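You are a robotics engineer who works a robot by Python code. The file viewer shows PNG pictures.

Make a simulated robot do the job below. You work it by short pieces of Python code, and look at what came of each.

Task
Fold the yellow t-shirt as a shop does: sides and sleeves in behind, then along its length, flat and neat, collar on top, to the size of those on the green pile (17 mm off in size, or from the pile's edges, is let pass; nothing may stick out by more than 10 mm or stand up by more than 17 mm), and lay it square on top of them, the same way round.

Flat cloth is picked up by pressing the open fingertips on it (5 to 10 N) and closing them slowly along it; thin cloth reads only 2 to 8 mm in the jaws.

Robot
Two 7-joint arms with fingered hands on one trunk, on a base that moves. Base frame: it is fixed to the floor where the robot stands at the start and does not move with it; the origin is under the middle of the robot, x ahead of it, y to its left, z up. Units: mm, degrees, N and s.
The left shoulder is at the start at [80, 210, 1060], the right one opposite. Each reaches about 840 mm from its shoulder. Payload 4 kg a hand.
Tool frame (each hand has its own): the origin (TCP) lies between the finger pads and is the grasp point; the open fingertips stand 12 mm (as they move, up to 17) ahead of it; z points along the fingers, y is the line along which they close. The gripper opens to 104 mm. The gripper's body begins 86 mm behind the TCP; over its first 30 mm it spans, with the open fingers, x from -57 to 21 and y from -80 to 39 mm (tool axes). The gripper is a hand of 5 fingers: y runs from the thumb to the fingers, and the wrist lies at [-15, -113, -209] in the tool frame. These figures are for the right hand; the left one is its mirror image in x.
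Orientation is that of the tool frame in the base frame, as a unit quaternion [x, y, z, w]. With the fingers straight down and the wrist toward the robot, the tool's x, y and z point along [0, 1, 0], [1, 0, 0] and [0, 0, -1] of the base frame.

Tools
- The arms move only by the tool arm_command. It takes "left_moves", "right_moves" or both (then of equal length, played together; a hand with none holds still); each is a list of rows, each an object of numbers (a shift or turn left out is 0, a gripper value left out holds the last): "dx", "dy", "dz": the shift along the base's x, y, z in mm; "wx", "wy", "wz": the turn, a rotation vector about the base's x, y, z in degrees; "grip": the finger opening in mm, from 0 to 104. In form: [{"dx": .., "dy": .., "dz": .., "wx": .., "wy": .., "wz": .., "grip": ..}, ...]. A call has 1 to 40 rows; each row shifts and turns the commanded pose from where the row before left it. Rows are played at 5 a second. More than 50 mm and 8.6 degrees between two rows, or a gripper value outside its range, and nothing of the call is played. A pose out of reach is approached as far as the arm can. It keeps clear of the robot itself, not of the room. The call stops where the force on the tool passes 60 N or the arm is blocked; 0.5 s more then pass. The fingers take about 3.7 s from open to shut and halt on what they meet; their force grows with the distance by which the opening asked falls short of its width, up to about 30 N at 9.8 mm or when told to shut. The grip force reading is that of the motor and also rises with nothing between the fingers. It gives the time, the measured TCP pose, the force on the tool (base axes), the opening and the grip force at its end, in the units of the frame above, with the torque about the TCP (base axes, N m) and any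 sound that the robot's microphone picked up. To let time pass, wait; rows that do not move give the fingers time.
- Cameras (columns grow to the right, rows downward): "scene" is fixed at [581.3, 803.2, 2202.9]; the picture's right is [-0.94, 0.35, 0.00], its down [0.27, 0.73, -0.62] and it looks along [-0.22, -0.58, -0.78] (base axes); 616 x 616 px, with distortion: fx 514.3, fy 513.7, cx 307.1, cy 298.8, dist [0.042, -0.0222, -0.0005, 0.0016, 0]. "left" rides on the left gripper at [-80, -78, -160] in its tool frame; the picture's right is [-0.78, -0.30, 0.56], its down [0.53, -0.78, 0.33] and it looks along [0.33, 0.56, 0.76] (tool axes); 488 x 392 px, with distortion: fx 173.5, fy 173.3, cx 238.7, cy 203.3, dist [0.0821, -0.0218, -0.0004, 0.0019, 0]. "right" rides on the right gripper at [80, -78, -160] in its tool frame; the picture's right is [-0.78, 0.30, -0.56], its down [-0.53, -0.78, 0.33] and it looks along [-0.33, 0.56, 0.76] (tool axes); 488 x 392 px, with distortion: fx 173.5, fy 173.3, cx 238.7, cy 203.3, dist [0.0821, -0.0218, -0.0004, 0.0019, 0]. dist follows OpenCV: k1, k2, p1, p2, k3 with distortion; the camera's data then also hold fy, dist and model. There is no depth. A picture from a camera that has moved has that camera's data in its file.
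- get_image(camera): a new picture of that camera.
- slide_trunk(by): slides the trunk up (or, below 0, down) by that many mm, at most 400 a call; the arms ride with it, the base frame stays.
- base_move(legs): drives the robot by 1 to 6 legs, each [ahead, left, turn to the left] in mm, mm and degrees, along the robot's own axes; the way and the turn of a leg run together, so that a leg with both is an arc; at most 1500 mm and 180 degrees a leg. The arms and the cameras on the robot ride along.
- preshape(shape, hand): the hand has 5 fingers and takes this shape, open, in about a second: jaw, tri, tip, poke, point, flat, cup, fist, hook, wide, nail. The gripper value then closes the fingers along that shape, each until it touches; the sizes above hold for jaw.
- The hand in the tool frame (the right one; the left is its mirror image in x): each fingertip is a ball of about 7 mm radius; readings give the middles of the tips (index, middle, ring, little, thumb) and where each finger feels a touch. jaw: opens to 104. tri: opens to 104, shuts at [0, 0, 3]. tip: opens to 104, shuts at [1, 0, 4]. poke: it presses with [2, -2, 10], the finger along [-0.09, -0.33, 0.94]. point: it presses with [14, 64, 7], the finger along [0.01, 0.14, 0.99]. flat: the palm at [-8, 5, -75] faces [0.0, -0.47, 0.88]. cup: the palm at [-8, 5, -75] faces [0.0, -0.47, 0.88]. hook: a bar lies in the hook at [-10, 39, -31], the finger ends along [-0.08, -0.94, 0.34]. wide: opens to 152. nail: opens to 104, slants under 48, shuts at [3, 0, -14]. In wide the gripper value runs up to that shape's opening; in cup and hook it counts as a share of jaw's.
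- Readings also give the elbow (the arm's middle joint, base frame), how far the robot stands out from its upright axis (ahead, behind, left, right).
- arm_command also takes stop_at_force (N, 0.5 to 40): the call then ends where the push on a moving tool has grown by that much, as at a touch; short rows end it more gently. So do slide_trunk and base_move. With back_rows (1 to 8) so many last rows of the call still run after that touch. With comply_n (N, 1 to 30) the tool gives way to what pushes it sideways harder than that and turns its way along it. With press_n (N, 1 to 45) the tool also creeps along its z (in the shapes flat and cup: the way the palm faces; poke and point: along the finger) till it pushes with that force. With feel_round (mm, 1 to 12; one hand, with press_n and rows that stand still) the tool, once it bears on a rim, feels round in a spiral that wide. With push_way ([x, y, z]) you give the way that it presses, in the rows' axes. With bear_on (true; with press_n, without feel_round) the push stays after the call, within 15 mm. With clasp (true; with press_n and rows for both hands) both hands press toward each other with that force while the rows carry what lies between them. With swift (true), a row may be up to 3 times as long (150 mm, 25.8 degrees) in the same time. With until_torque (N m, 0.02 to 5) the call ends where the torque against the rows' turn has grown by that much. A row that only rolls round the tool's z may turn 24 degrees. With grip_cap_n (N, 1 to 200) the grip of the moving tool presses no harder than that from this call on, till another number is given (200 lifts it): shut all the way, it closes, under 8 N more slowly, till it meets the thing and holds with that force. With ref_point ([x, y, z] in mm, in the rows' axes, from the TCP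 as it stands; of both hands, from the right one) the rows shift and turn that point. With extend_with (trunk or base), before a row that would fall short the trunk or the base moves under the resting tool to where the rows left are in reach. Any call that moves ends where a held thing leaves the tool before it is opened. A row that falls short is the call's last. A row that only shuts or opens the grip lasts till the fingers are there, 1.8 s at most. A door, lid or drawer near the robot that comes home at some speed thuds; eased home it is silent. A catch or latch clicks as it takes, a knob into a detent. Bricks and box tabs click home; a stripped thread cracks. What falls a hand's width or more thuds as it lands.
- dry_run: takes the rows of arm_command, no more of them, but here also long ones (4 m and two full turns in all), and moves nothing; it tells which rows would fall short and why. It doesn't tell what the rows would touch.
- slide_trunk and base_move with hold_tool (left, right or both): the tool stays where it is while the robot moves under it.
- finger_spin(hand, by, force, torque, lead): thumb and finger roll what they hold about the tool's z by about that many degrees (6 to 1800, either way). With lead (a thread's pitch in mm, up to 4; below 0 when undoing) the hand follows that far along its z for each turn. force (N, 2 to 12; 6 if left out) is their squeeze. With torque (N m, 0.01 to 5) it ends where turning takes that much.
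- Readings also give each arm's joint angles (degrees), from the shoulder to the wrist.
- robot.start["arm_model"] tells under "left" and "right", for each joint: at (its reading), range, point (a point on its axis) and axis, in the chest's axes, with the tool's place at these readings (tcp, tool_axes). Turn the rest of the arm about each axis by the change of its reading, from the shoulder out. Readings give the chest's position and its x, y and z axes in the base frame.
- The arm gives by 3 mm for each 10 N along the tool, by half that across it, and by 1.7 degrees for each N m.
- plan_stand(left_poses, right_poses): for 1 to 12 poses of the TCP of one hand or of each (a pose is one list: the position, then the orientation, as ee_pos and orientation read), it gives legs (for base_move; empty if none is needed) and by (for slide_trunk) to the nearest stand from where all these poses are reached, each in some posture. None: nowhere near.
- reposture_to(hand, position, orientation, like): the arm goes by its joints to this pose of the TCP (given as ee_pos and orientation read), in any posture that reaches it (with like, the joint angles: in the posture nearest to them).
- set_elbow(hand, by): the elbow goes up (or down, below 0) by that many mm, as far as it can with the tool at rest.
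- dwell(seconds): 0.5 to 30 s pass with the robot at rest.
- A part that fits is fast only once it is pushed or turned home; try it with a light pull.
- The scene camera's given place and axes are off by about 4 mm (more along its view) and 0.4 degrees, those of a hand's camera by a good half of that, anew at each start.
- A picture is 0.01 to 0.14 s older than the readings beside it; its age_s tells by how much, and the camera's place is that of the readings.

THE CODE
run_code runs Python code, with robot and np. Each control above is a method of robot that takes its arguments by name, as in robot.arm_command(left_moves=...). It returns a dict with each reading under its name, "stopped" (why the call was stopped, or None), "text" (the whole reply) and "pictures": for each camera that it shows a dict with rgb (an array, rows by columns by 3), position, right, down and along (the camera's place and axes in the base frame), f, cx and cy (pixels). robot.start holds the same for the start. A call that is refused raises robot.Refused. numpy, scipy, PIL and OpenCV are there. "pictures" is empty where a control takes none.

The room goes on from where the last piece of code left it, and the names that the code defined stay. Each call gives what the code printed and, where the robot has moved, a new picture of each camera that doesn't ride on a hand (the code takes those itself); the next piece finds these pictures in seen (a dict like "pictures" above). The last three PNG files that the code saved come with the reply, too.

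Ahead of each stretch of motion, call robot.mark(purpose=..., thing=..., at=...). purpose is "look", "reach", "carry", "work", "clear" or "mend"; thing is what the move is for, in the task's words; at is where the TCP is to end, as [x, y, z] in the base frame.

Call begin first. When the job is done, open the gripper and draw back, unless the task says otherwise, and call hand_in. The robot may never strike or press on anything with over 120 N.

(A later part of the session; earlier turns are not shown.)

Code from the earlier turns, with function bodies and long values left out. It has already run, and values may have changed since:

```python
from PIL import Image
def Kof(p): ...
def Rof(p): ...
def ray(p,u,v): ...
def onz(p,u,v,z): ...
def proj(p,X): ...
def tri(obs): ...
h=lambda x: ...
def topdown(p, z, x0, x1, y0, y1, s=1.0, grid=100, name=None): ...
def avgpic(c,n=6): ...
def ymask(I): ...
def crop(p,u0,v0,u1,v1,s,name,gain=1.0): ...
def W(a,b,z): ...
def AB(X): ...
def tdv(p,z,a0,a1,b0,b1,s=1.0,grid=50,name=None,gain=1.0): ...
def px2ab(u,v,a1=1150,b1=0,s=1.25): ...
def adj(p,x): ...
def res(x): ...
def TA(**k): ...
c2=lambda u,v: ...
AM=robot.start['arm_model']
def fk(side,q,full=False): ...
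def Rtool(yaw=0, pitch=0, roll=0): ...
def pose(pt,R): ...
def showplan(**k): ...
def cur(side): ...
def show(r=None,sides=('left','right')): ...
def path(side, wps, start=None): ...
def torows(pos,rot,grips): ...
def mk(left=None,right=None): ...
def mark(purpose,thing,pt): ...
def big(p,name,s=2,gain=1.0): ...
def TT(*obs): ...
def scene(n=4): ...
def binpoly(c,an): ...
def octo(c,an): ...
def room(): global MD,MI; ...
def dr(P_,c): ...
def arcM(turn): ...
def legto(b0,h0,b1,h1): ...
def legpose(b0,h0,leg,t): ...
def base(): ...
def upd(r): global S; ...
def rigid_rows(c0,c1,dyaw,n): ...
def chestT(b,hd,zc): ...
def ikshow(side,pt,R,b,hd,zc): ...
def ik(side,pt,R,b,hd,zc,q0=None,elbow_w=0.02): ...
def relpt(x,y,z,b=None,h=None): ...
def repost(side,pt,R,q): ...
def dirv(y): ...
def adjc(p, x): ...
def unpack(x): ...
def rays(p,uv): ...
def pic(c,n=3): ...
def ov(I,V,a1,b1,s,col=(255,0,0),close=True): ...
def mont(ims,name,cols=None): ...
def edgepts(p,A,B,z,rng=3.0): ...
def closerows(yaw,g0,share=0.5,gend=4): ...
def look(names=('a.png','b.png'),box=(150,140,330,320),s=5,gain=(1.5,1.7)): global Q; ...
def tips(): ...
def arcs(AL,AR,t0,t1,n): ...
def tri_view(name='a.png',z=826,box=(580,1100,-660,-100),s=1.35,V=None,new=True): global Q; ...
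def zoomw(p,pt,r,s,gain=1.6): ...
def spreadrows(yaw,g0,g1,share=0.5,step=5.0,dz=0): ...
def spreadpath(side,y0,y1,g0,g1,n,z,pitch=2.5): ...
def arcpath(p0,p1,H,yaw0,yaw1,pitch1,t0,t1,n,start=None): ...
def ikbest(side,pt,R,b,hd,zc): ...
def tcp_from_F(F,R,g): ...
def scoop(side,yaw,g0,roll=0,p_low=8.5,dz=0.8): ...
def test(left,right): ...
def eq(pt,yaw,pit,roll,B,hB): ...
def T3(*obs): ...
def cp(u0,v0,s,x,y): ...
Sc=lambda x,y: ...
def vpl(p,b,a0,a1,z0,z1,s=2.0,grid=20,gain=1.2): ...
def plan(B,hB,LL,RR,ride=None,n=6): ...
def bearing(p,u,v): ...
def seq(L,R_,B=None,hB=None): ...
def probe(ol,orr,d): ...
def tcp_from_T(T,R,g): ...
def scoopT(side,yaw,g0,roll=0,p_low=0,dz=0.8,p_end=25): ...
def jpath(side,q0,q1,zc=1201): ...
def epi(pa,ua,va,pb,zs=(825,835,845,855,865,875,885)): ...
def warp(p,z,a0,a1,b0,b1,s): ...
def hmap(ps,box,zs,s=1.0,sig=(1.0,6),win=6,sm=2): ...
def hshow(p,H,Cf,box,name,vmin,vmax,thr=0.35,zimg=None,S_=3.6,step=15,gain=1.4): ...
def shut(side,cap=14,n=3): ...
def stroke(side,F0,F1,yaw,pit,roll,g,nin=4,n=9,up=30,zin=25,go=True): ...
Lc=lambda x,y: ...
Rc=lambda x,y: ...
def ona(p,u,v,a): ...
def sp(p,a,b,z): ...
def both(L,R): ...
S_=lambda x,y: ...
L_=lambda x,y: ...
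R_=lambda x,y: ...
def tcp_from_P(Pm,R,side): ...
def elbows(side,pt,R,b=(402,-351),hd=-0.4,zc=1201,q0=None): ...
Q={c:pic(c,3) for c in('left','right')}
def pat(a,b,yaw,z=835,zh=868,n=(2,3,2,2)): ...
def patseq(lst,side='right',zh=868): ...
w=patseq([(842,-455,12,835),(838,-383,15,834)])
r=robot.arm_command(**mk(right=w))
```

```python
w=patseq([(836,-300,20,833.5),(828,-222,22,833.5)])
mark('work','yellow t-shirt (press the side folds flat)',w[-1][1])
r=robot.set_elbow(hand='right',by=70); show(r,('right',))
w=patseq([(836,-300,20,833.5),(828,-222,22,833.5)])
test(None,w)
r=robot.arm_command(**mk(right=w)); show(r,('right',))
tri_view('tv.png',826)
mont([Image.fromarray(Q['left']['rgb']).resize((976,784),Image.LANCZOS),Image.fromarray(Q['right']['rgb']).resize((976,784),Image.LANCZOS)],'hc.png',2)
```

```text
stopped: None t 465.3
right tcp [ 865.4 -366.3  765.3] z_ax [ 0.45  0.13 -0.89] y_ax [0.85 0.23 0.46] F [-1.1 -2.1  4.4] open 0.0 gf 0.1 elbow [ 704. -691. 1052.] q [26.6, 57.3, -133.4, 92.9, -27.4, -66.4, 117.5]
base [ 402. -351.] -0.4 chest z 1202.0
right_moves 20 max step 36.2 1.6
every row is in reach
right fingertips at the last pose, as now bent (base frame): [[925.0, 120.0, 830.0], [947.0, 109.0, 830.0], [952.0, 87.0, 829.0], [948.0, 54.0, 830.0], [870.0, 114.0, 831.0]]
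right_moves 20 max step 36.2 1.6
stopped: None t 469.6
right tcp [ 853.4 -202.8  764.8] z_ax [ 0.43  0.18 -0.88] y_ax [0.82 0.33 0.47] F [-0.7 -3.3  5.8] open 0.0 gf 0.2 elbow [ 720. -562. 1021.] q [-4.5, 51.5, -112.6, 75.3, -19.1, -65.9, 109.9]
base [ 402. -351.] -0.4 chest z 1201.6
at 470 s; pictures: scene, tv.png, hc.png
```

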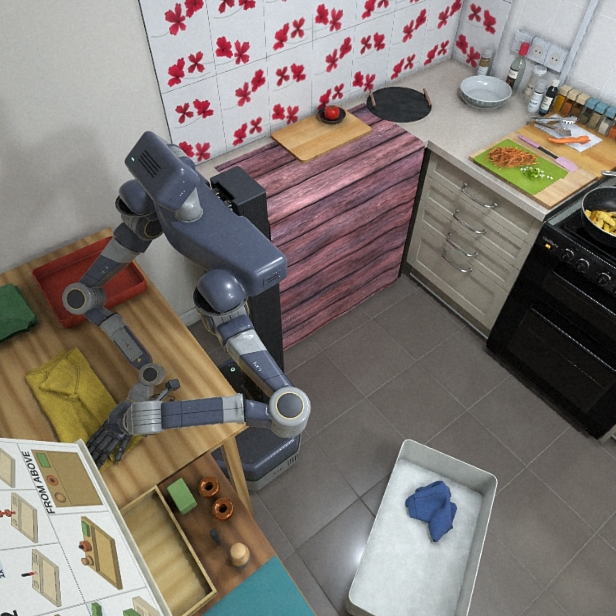

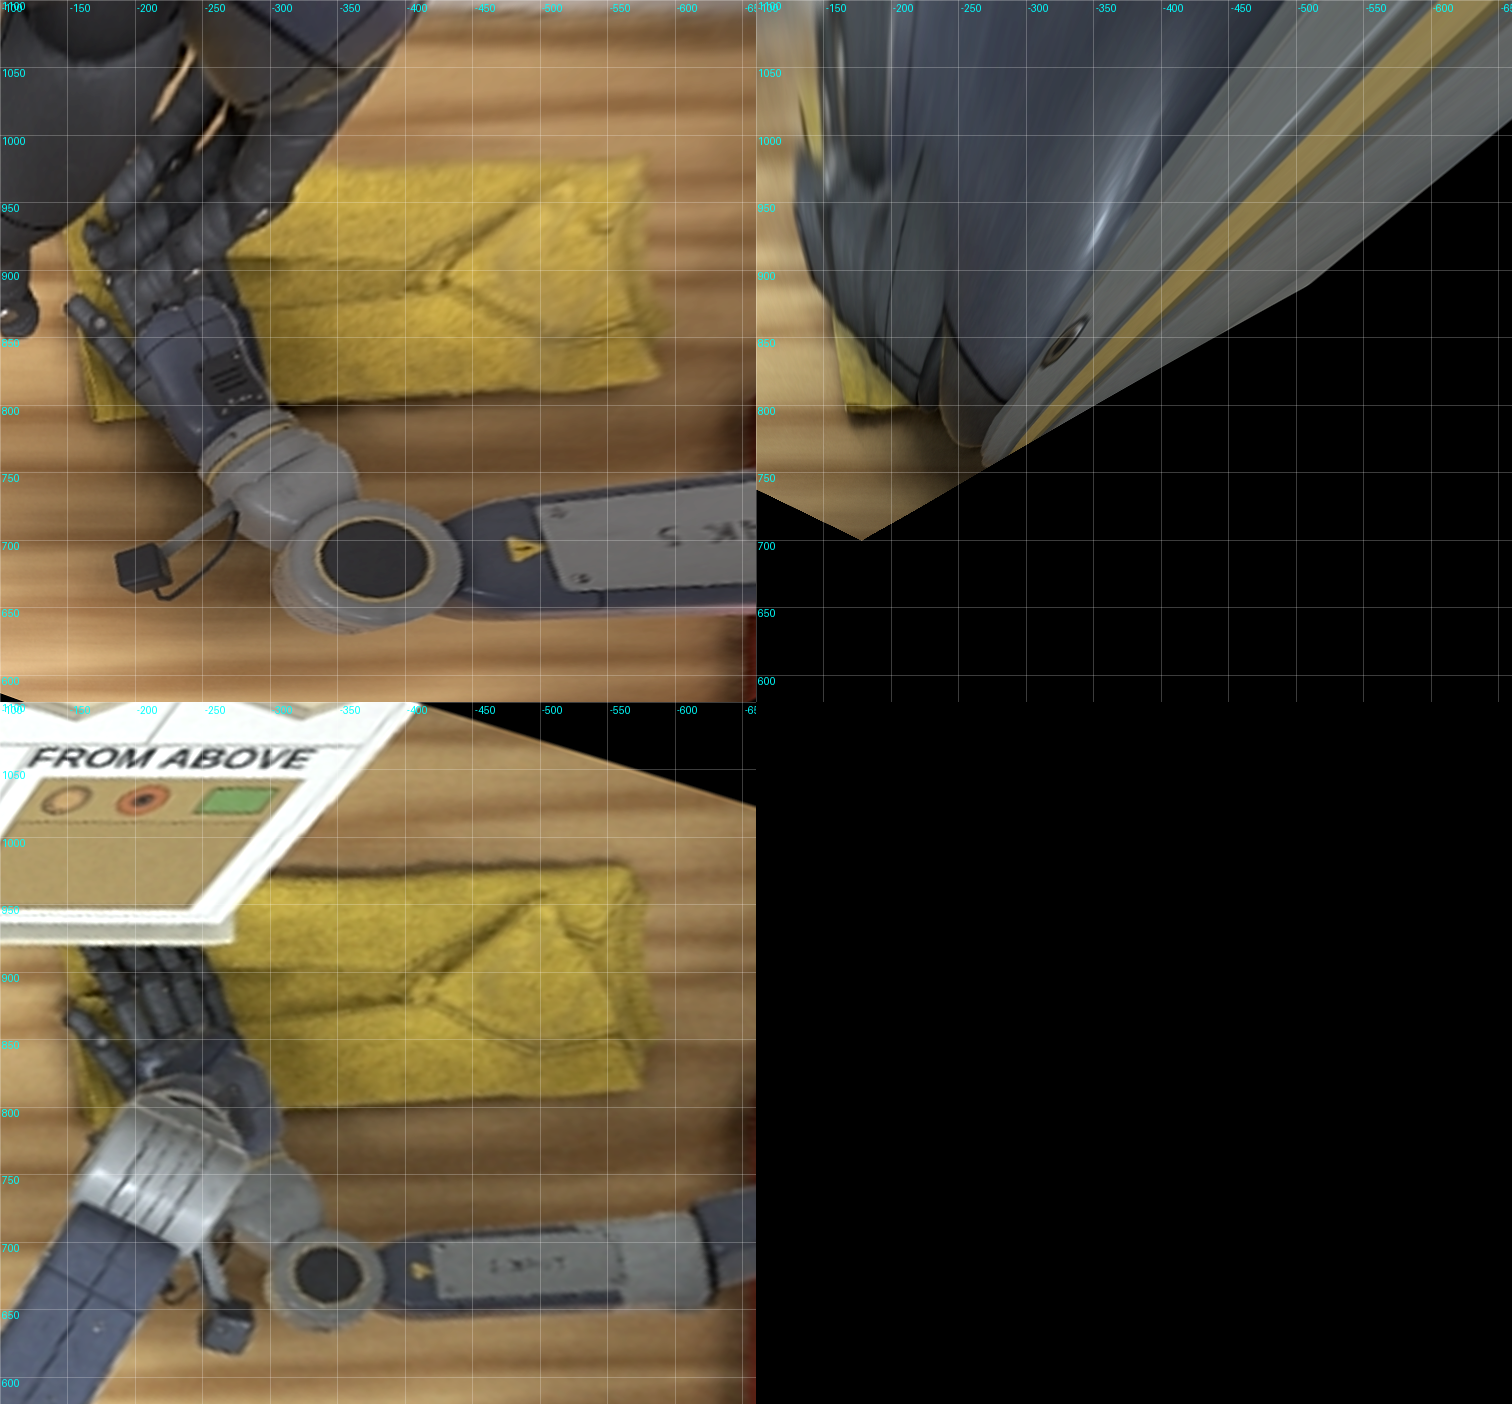

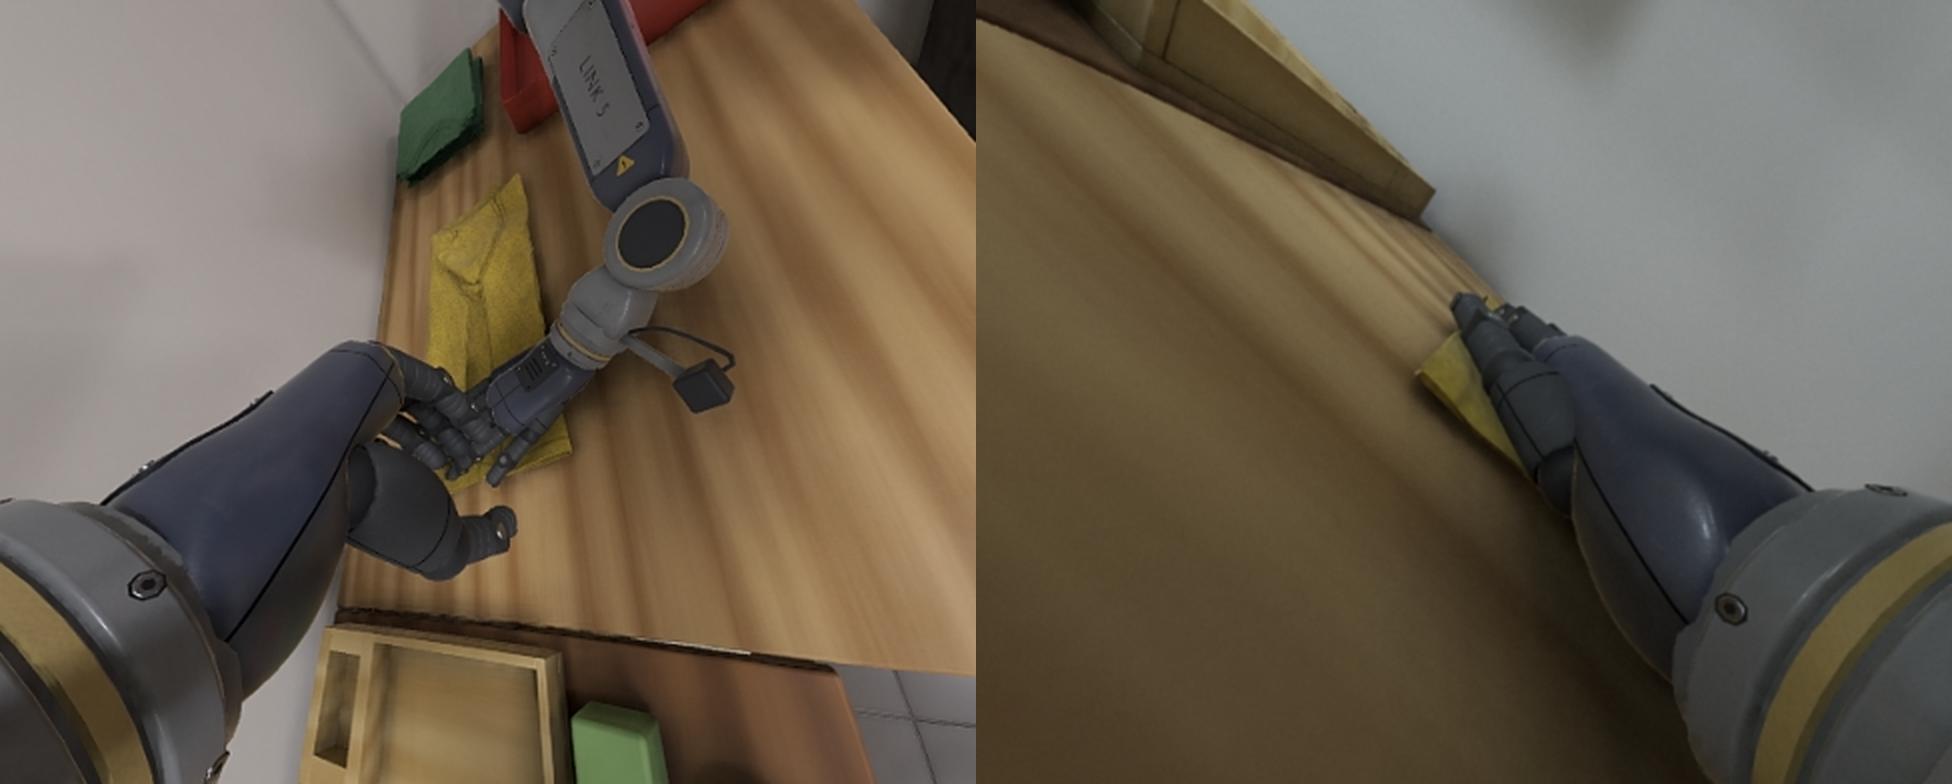

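```python
p,R=cur('right')
w=[(2,p+[2,0,40],R),(8,(930,-195,905),Rtool(80,6,0))]
test(None,w)
mark('reach','yellow t-shirt (far hem corner)',(937,-160,835))
r=robot.arm_command(**mk(right=w)); show(r,('right',))
r=robot.preshape(shape='jaw',hand='right'); show(r,('right',))
tri_view('tv.png',826,box=(720,1040,-620,-90),s=1.5)
mont([Image.fromarray(Q['left']['rgb']).resize((976,784),Image.LANCZOS),Image.fromarray(Q['right']['rgb']).resize((976,784),Image.LANCZOS)],'hc.png',2)
```

```text
right_moves 10 max step 21.3 7.7
every row is in reach
right fingertips at the last pose, as now bent (base frame): [[921.0, 185.0, 938.0], [941.0, 198.0, 934.0], [964.0, 193.0, 937.0], [990.0, 173.0, 947.0], [897.0, 140.0, 955.0]]
right_moves 10 max step 21.3 7.7
stopped: None t 472.8
right tcp [ 929.8 -195.7  903.2] z_ax [ 0.02  0.1  -0.99] y_ax [0.17 0.98 0.1 ] F [-0.3 -0.9  0.5] open 0.0 gf 0.1 elbow [ 767. -522. 1278.] q [-10.4, 101.6, -142.6, 57.8, 5.3, 27.6, 107.7]
base [ 402. -351.] -0.4 chest z 1201.9
stopped: None t 473.6
right tcp [ 929.9 -195.5  902.7] z_ax [ 0.02  0.1  -0.99] y_ax [0.17 0.98 0.1 ] F [-0.2 -1.   0.5] open 96.8 gf 0.1 elbow [ 767. -522. 1278.] q [-10.4, 101.6, -142.6, 57.8, 5.4, 27.4, 107.7]
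base [ 402. -351.] -0.4 chest z 1201.9
at 474 s; pictures: scene, tv.png, hc.png
```

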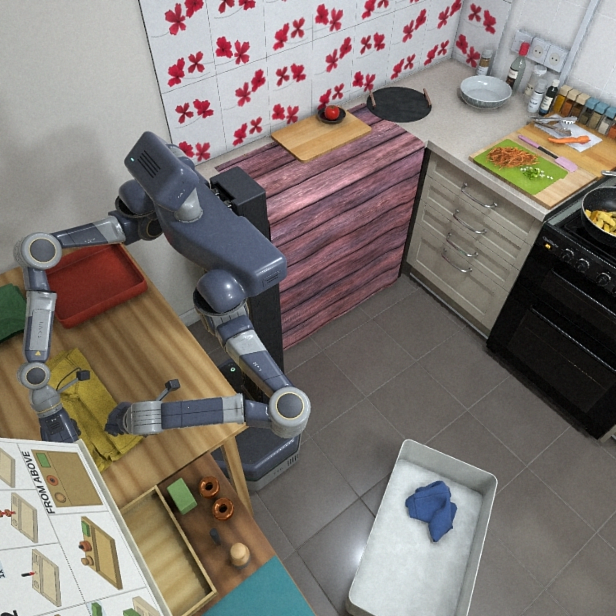

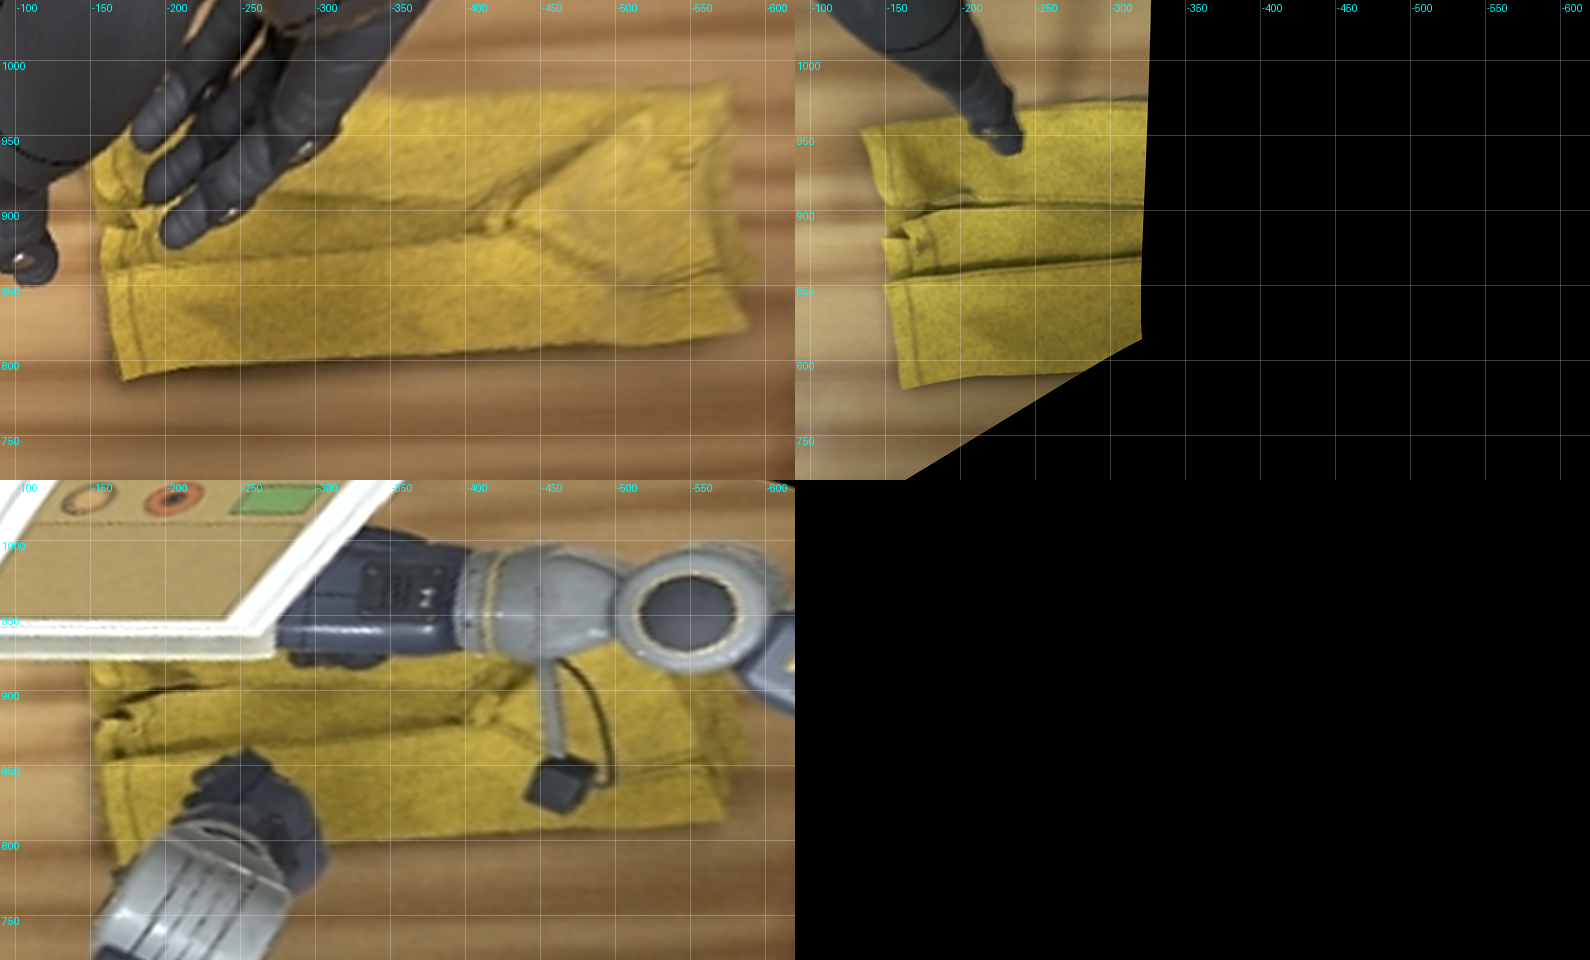

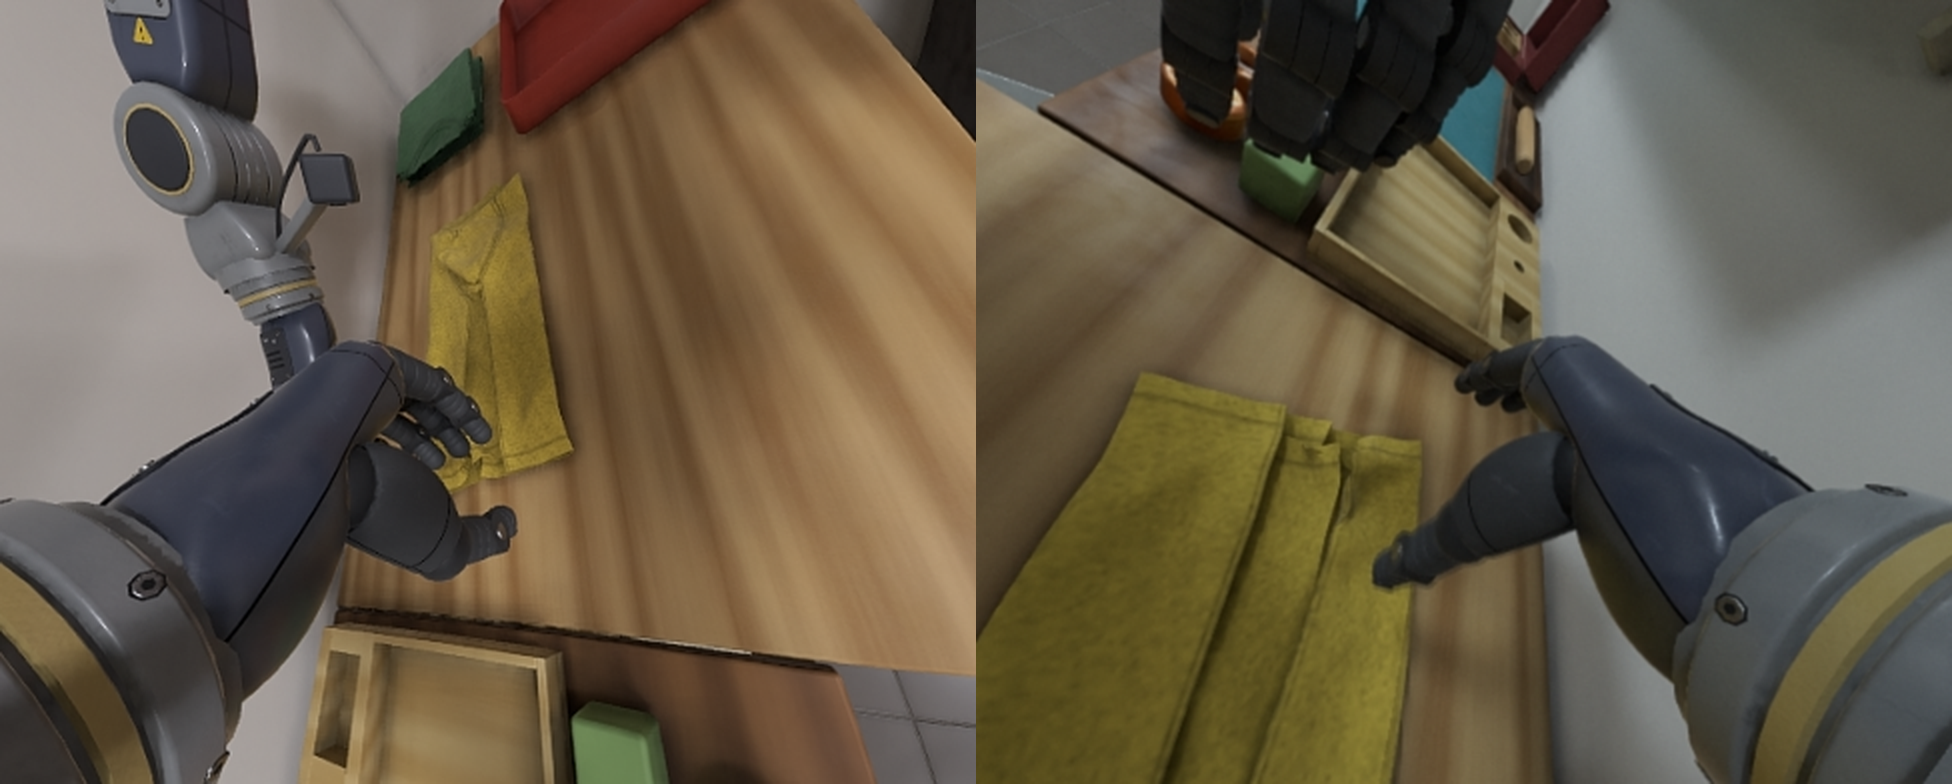

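```python
L_,R_,S_=Q['left'],Q['right'],Q['scene']
print('near hem',T3(sp(L_,787,-172,826),sp(R_,781,-161,826)))
print('near flap inner hem',T3(sp(L_,860,-161,826),sp(R_,851,-150,826),sp(S_,850,-158,826)))
print('near shoulder',T3(sp(L_,822,-588,826),sp(S_,813,-573,826)))
print('pleat',T3(sp(L_,888,-160,826),sp(R_,881,-148,826)))
crop(L_,200,70,290,170,10,'a.png',1.4)
crop(S_,15,335,105,425,10,'b.png',1.15)
crop(R_,60,170,240,300,6,'c.png',1.5)
```

```text
near hem (array([ 784., -168.,  839.]), [0.9, 0.9])
near flap inner hem (array([ 851., -155.,  837.]), [3.4, 0.6, 3.2])
near shoulder (array([ 813., -556.,  845.]), [0.4, 0.4])
pleat (array([ 878., -156.,  841.]), [0.1, 0.1])
at 474 s; pictures: a.png, b.png, c.png
```

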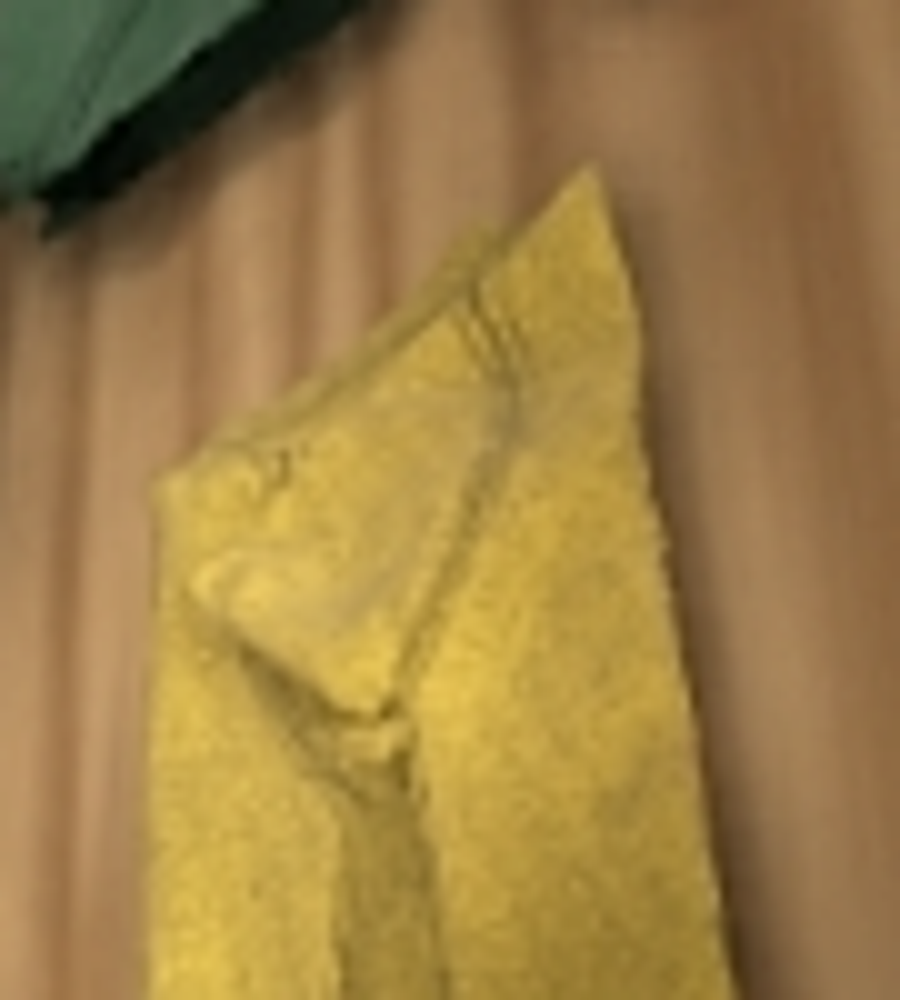

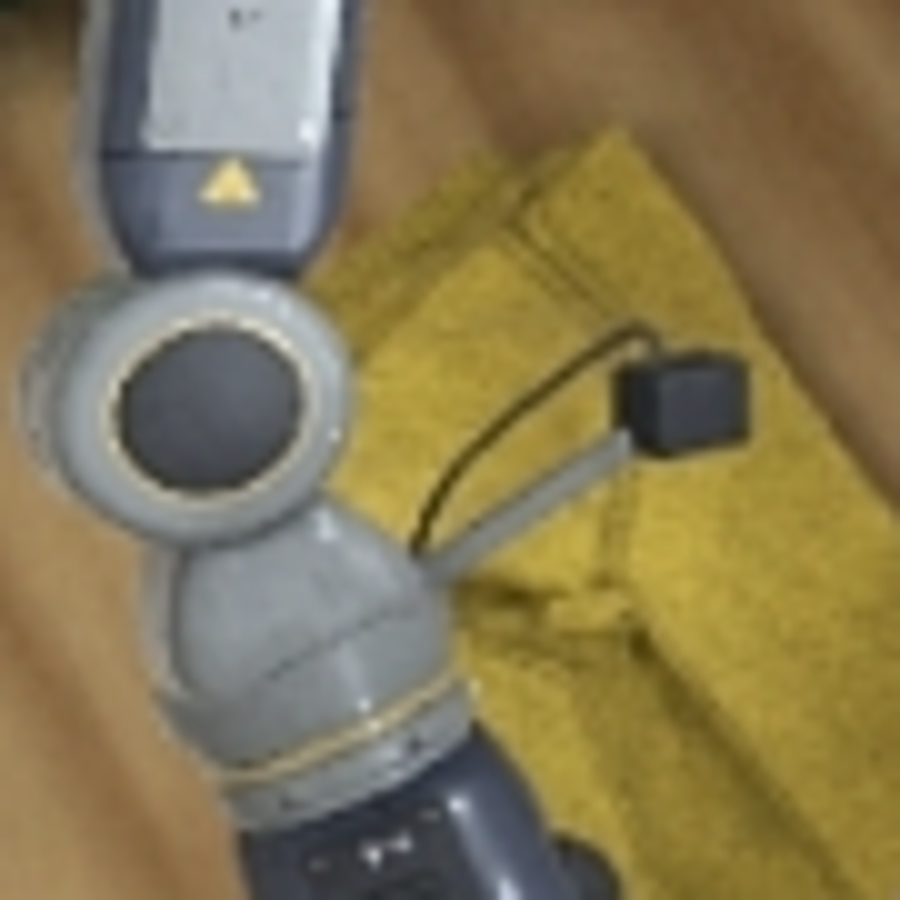

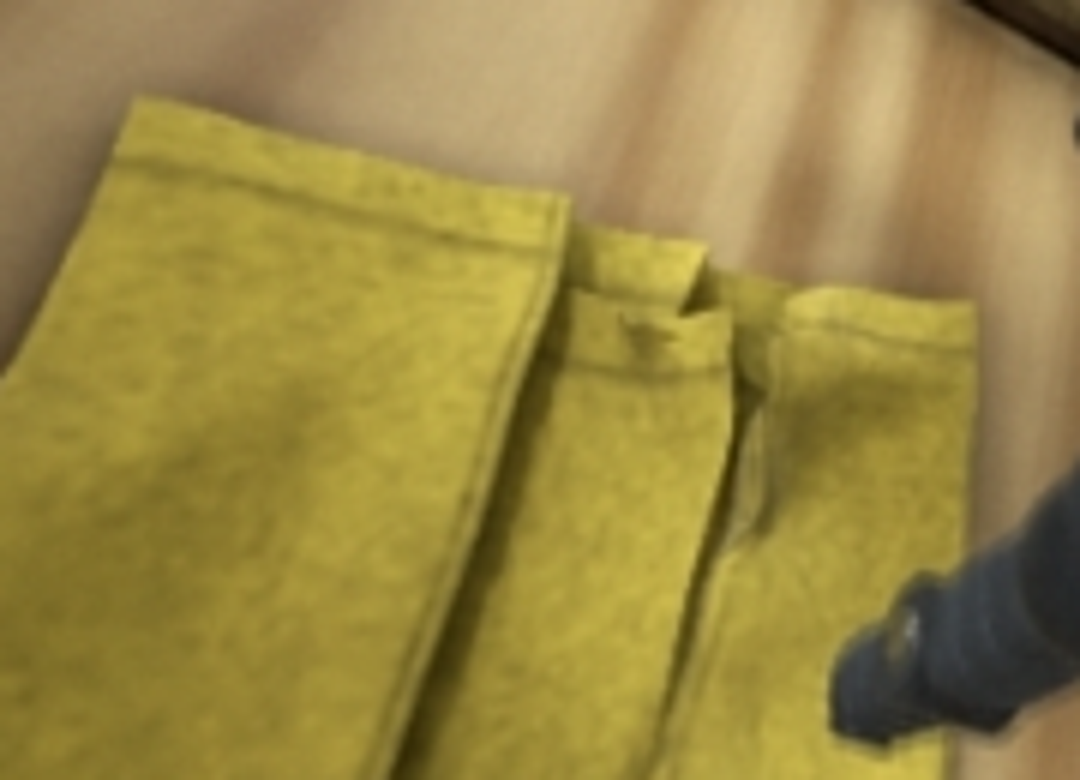

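```python
RL=Rtool(-87,6,0); RR=Rtool(92,-3,0)
pL=tcp_from_F((807,-194,836),RL,40); pR=tcp_from_T((934,-173,836),RR,40)
print(pL,pR)
L=[(8,pL+[0,2,28],RL,40),(4,pL+[0,0,2],RL)]
Rr=[(8,pR+[0,0,26],RR,40),(4,pR+[0,0,2],RR)]
test(L,Rr)
mark('reach','yellow t-shirt (hem corners)',pL)
r=robot.arm_command(**mk(left=L,right=Rr)); show(r); tips()
tri_view('tv.png',830,box=(740,1000,-300,-80),s=3)
mont([Image.fromarray(np.clip(Q[c]['rgb'][110:330,110:380]*1.4,0,255).astype(np.uint8)).resize((945,770),Image.BICUBIC) for c in('left','right')],'hc.png',2)
```

```text
[ 805.58483877 -166.99711519  836.8783682 ] [ 933.04453116 -145.63895237  836.76821337]
left_moves 12 max step 20.4 2.3
right_moves 12 max step 11.0 1.8
every row is in reach

left_moves 12 max step 20.4 2.3
right_moves 12 max step 11.0 1.8
stopped: None t 477.8
left tcp [ 805.5 -167.1  839.2] z_ax [ 0.01 -0.11 -0.99] y_ax [ 0.05 -0.99  0.11] F [-0.8 -1.5 -1.3] open 39.6 gf 0.1 elbow [ 553.  119. 1070.] q [70.7, 63.3, -100.8, 92.9, 103.8, -63.5, -73.1]
right tcp [ 933.6 -146.9  839.8] z_ax [ 0.   -0.05 -1.  ] y_ax [-0.03  1.   -0.05] F [-0.4 -0.9 -0.1] open 41.0 gf 0.0 elbow [ 757. -451. 1173.] q [-24.9, 82.1, -128.2, 21.9, -23.2, 50.1, 113.6]
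base [ 402. -351.] -0.4 chest z 1202.0
left [[-6.4, 27.1, 4.5], [10.8, 27.3, 4.0], [27.6, 26.1, 0.7], [42.6, 30.1, -14.1], [1.0, -28.2, 2.5]] None
right [[5.8, 26.9, 4.4], [-10.1, 27.7, 4.0], [-27.9, 27.7, 0.7], [-43.2, 30.1, -12.2], [0.8, -27.7, 3.4]] None
at 478 s; pictures: scene, tv.png, hc.png
```

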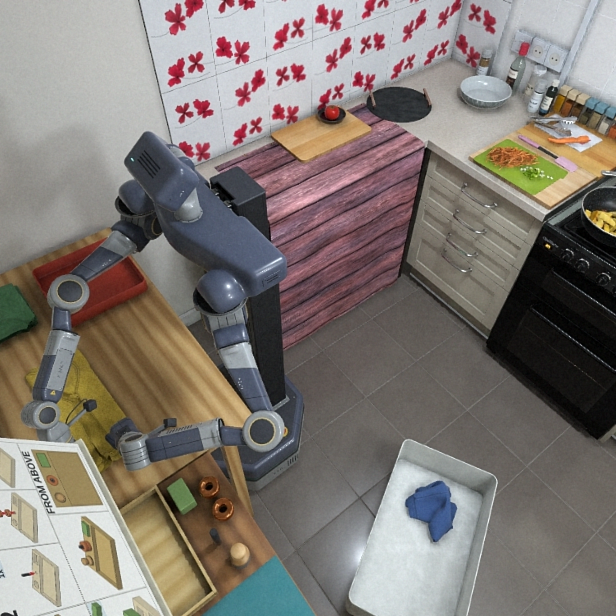

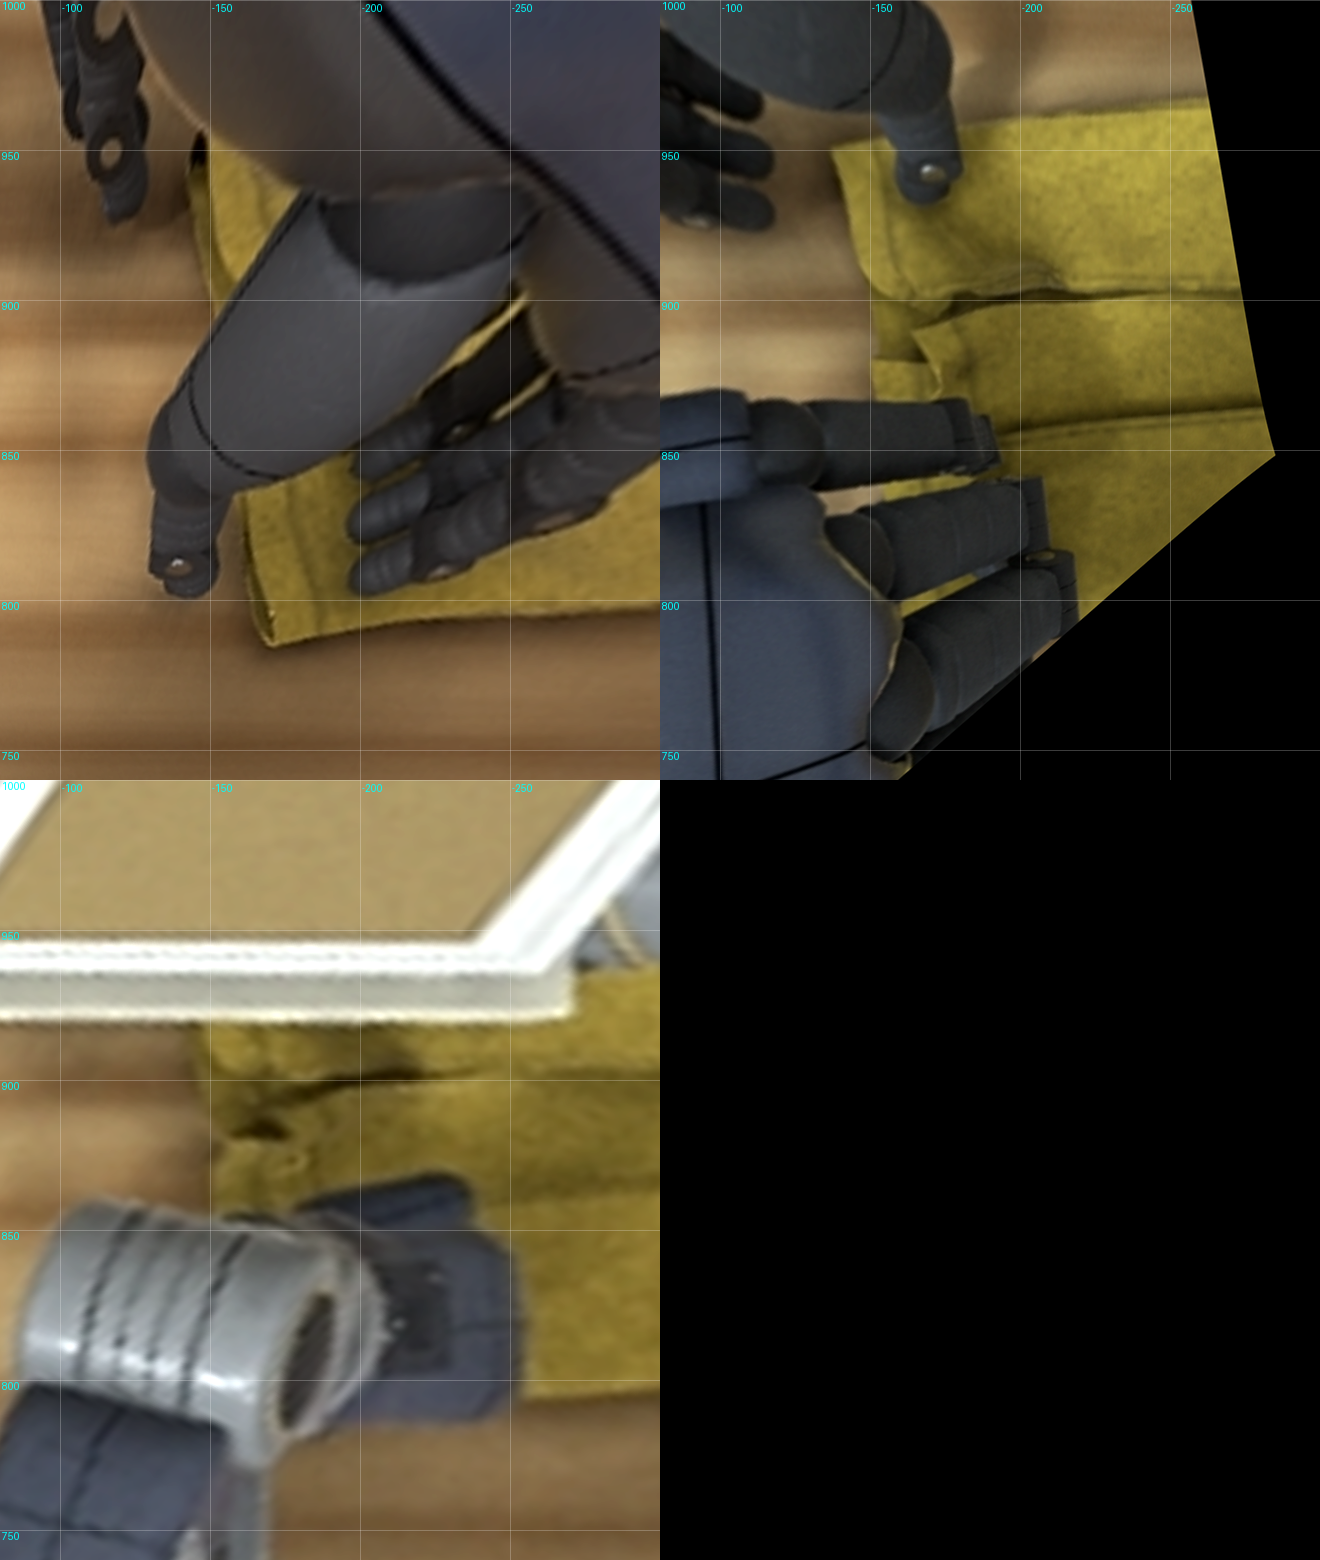

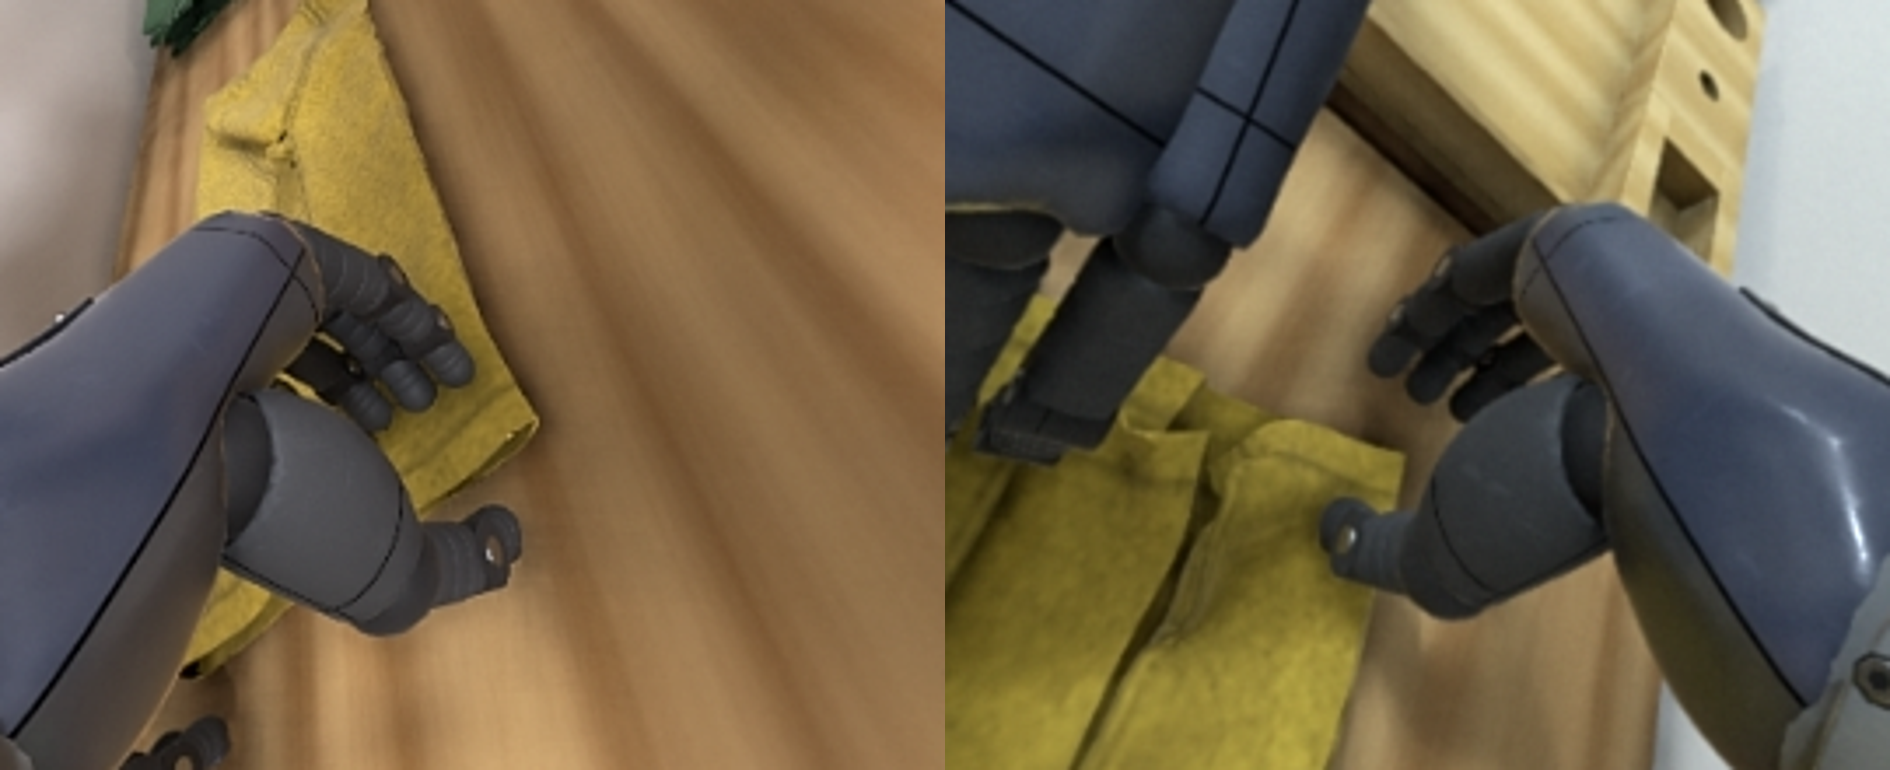

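```python
mark('work','yellow t-shirt (pinch the hem corners)',(806,-187,833))
Lr=[{}]*4+closerows(-87,40,0.5); Rw=[{}]*4+closerows(92,41,-0.5)
r=robot.arm_command(**both(Lr,Rw),press_n=6,grip_cap_n=14); show(r); tips()
tri_view('tv.png',830,box=(740,1000,-300,-80),s=3)
mont([Image.fromarray(np.clip(Q[c]['rgb'][110:330,110:380]*1.4,0,255).astype(np.uint8)).resize((945,770),Image.BICUBIC) for c in('left','right')],'hc.png',2)
```

```text
stopped: None t 481.7
left tcp [ 806.2 -186.3  831.9] z_ax [ 0.01 -0.11 -0.99] y_ax [ 0.05 -0.99  0.11] F [0.6 1.4 7.9] open 11.9 gf 14.3 elbow [ 562.  112. 1063.] q [68.3, 61.6, -101.2, 93.0, 101.4, -61.5, -70.8]
right tcp [ 933.6 -164.4  831.9] z_ax [ 0.   -0.05 -1.  ] y_ax [-0.03  1.   -0.05] F [-0.6  0.8  5.5] open 11.9 gf 13.9 elbow [ 763. -468. 1174.] q [-21.5, 82.2, -128.0, 25.9, -23.5, 48.2, 112.3]
base [ 402. -351.] -0.4 chest z 1202.0
left [[-6.5, 9.8, 1.8], [11.1, 10.5, 2.0], [26.1, 8.7, -0.6], [42.9, 11.6, -12.7], [-2.0, -2.8, -0.2]] None
right [[6.0, 12.2, 2.9], [-11.0, 11.0, 3.0], [-28.8, 8.2, -0.4], [-42.6, 9.9, -11.7], [1.1, -2.2, -1.4]] [[9.6, 11.8, 11.2], None, None, None, None]
at 482 s; pictures: scene, tv.png, hc.png
```

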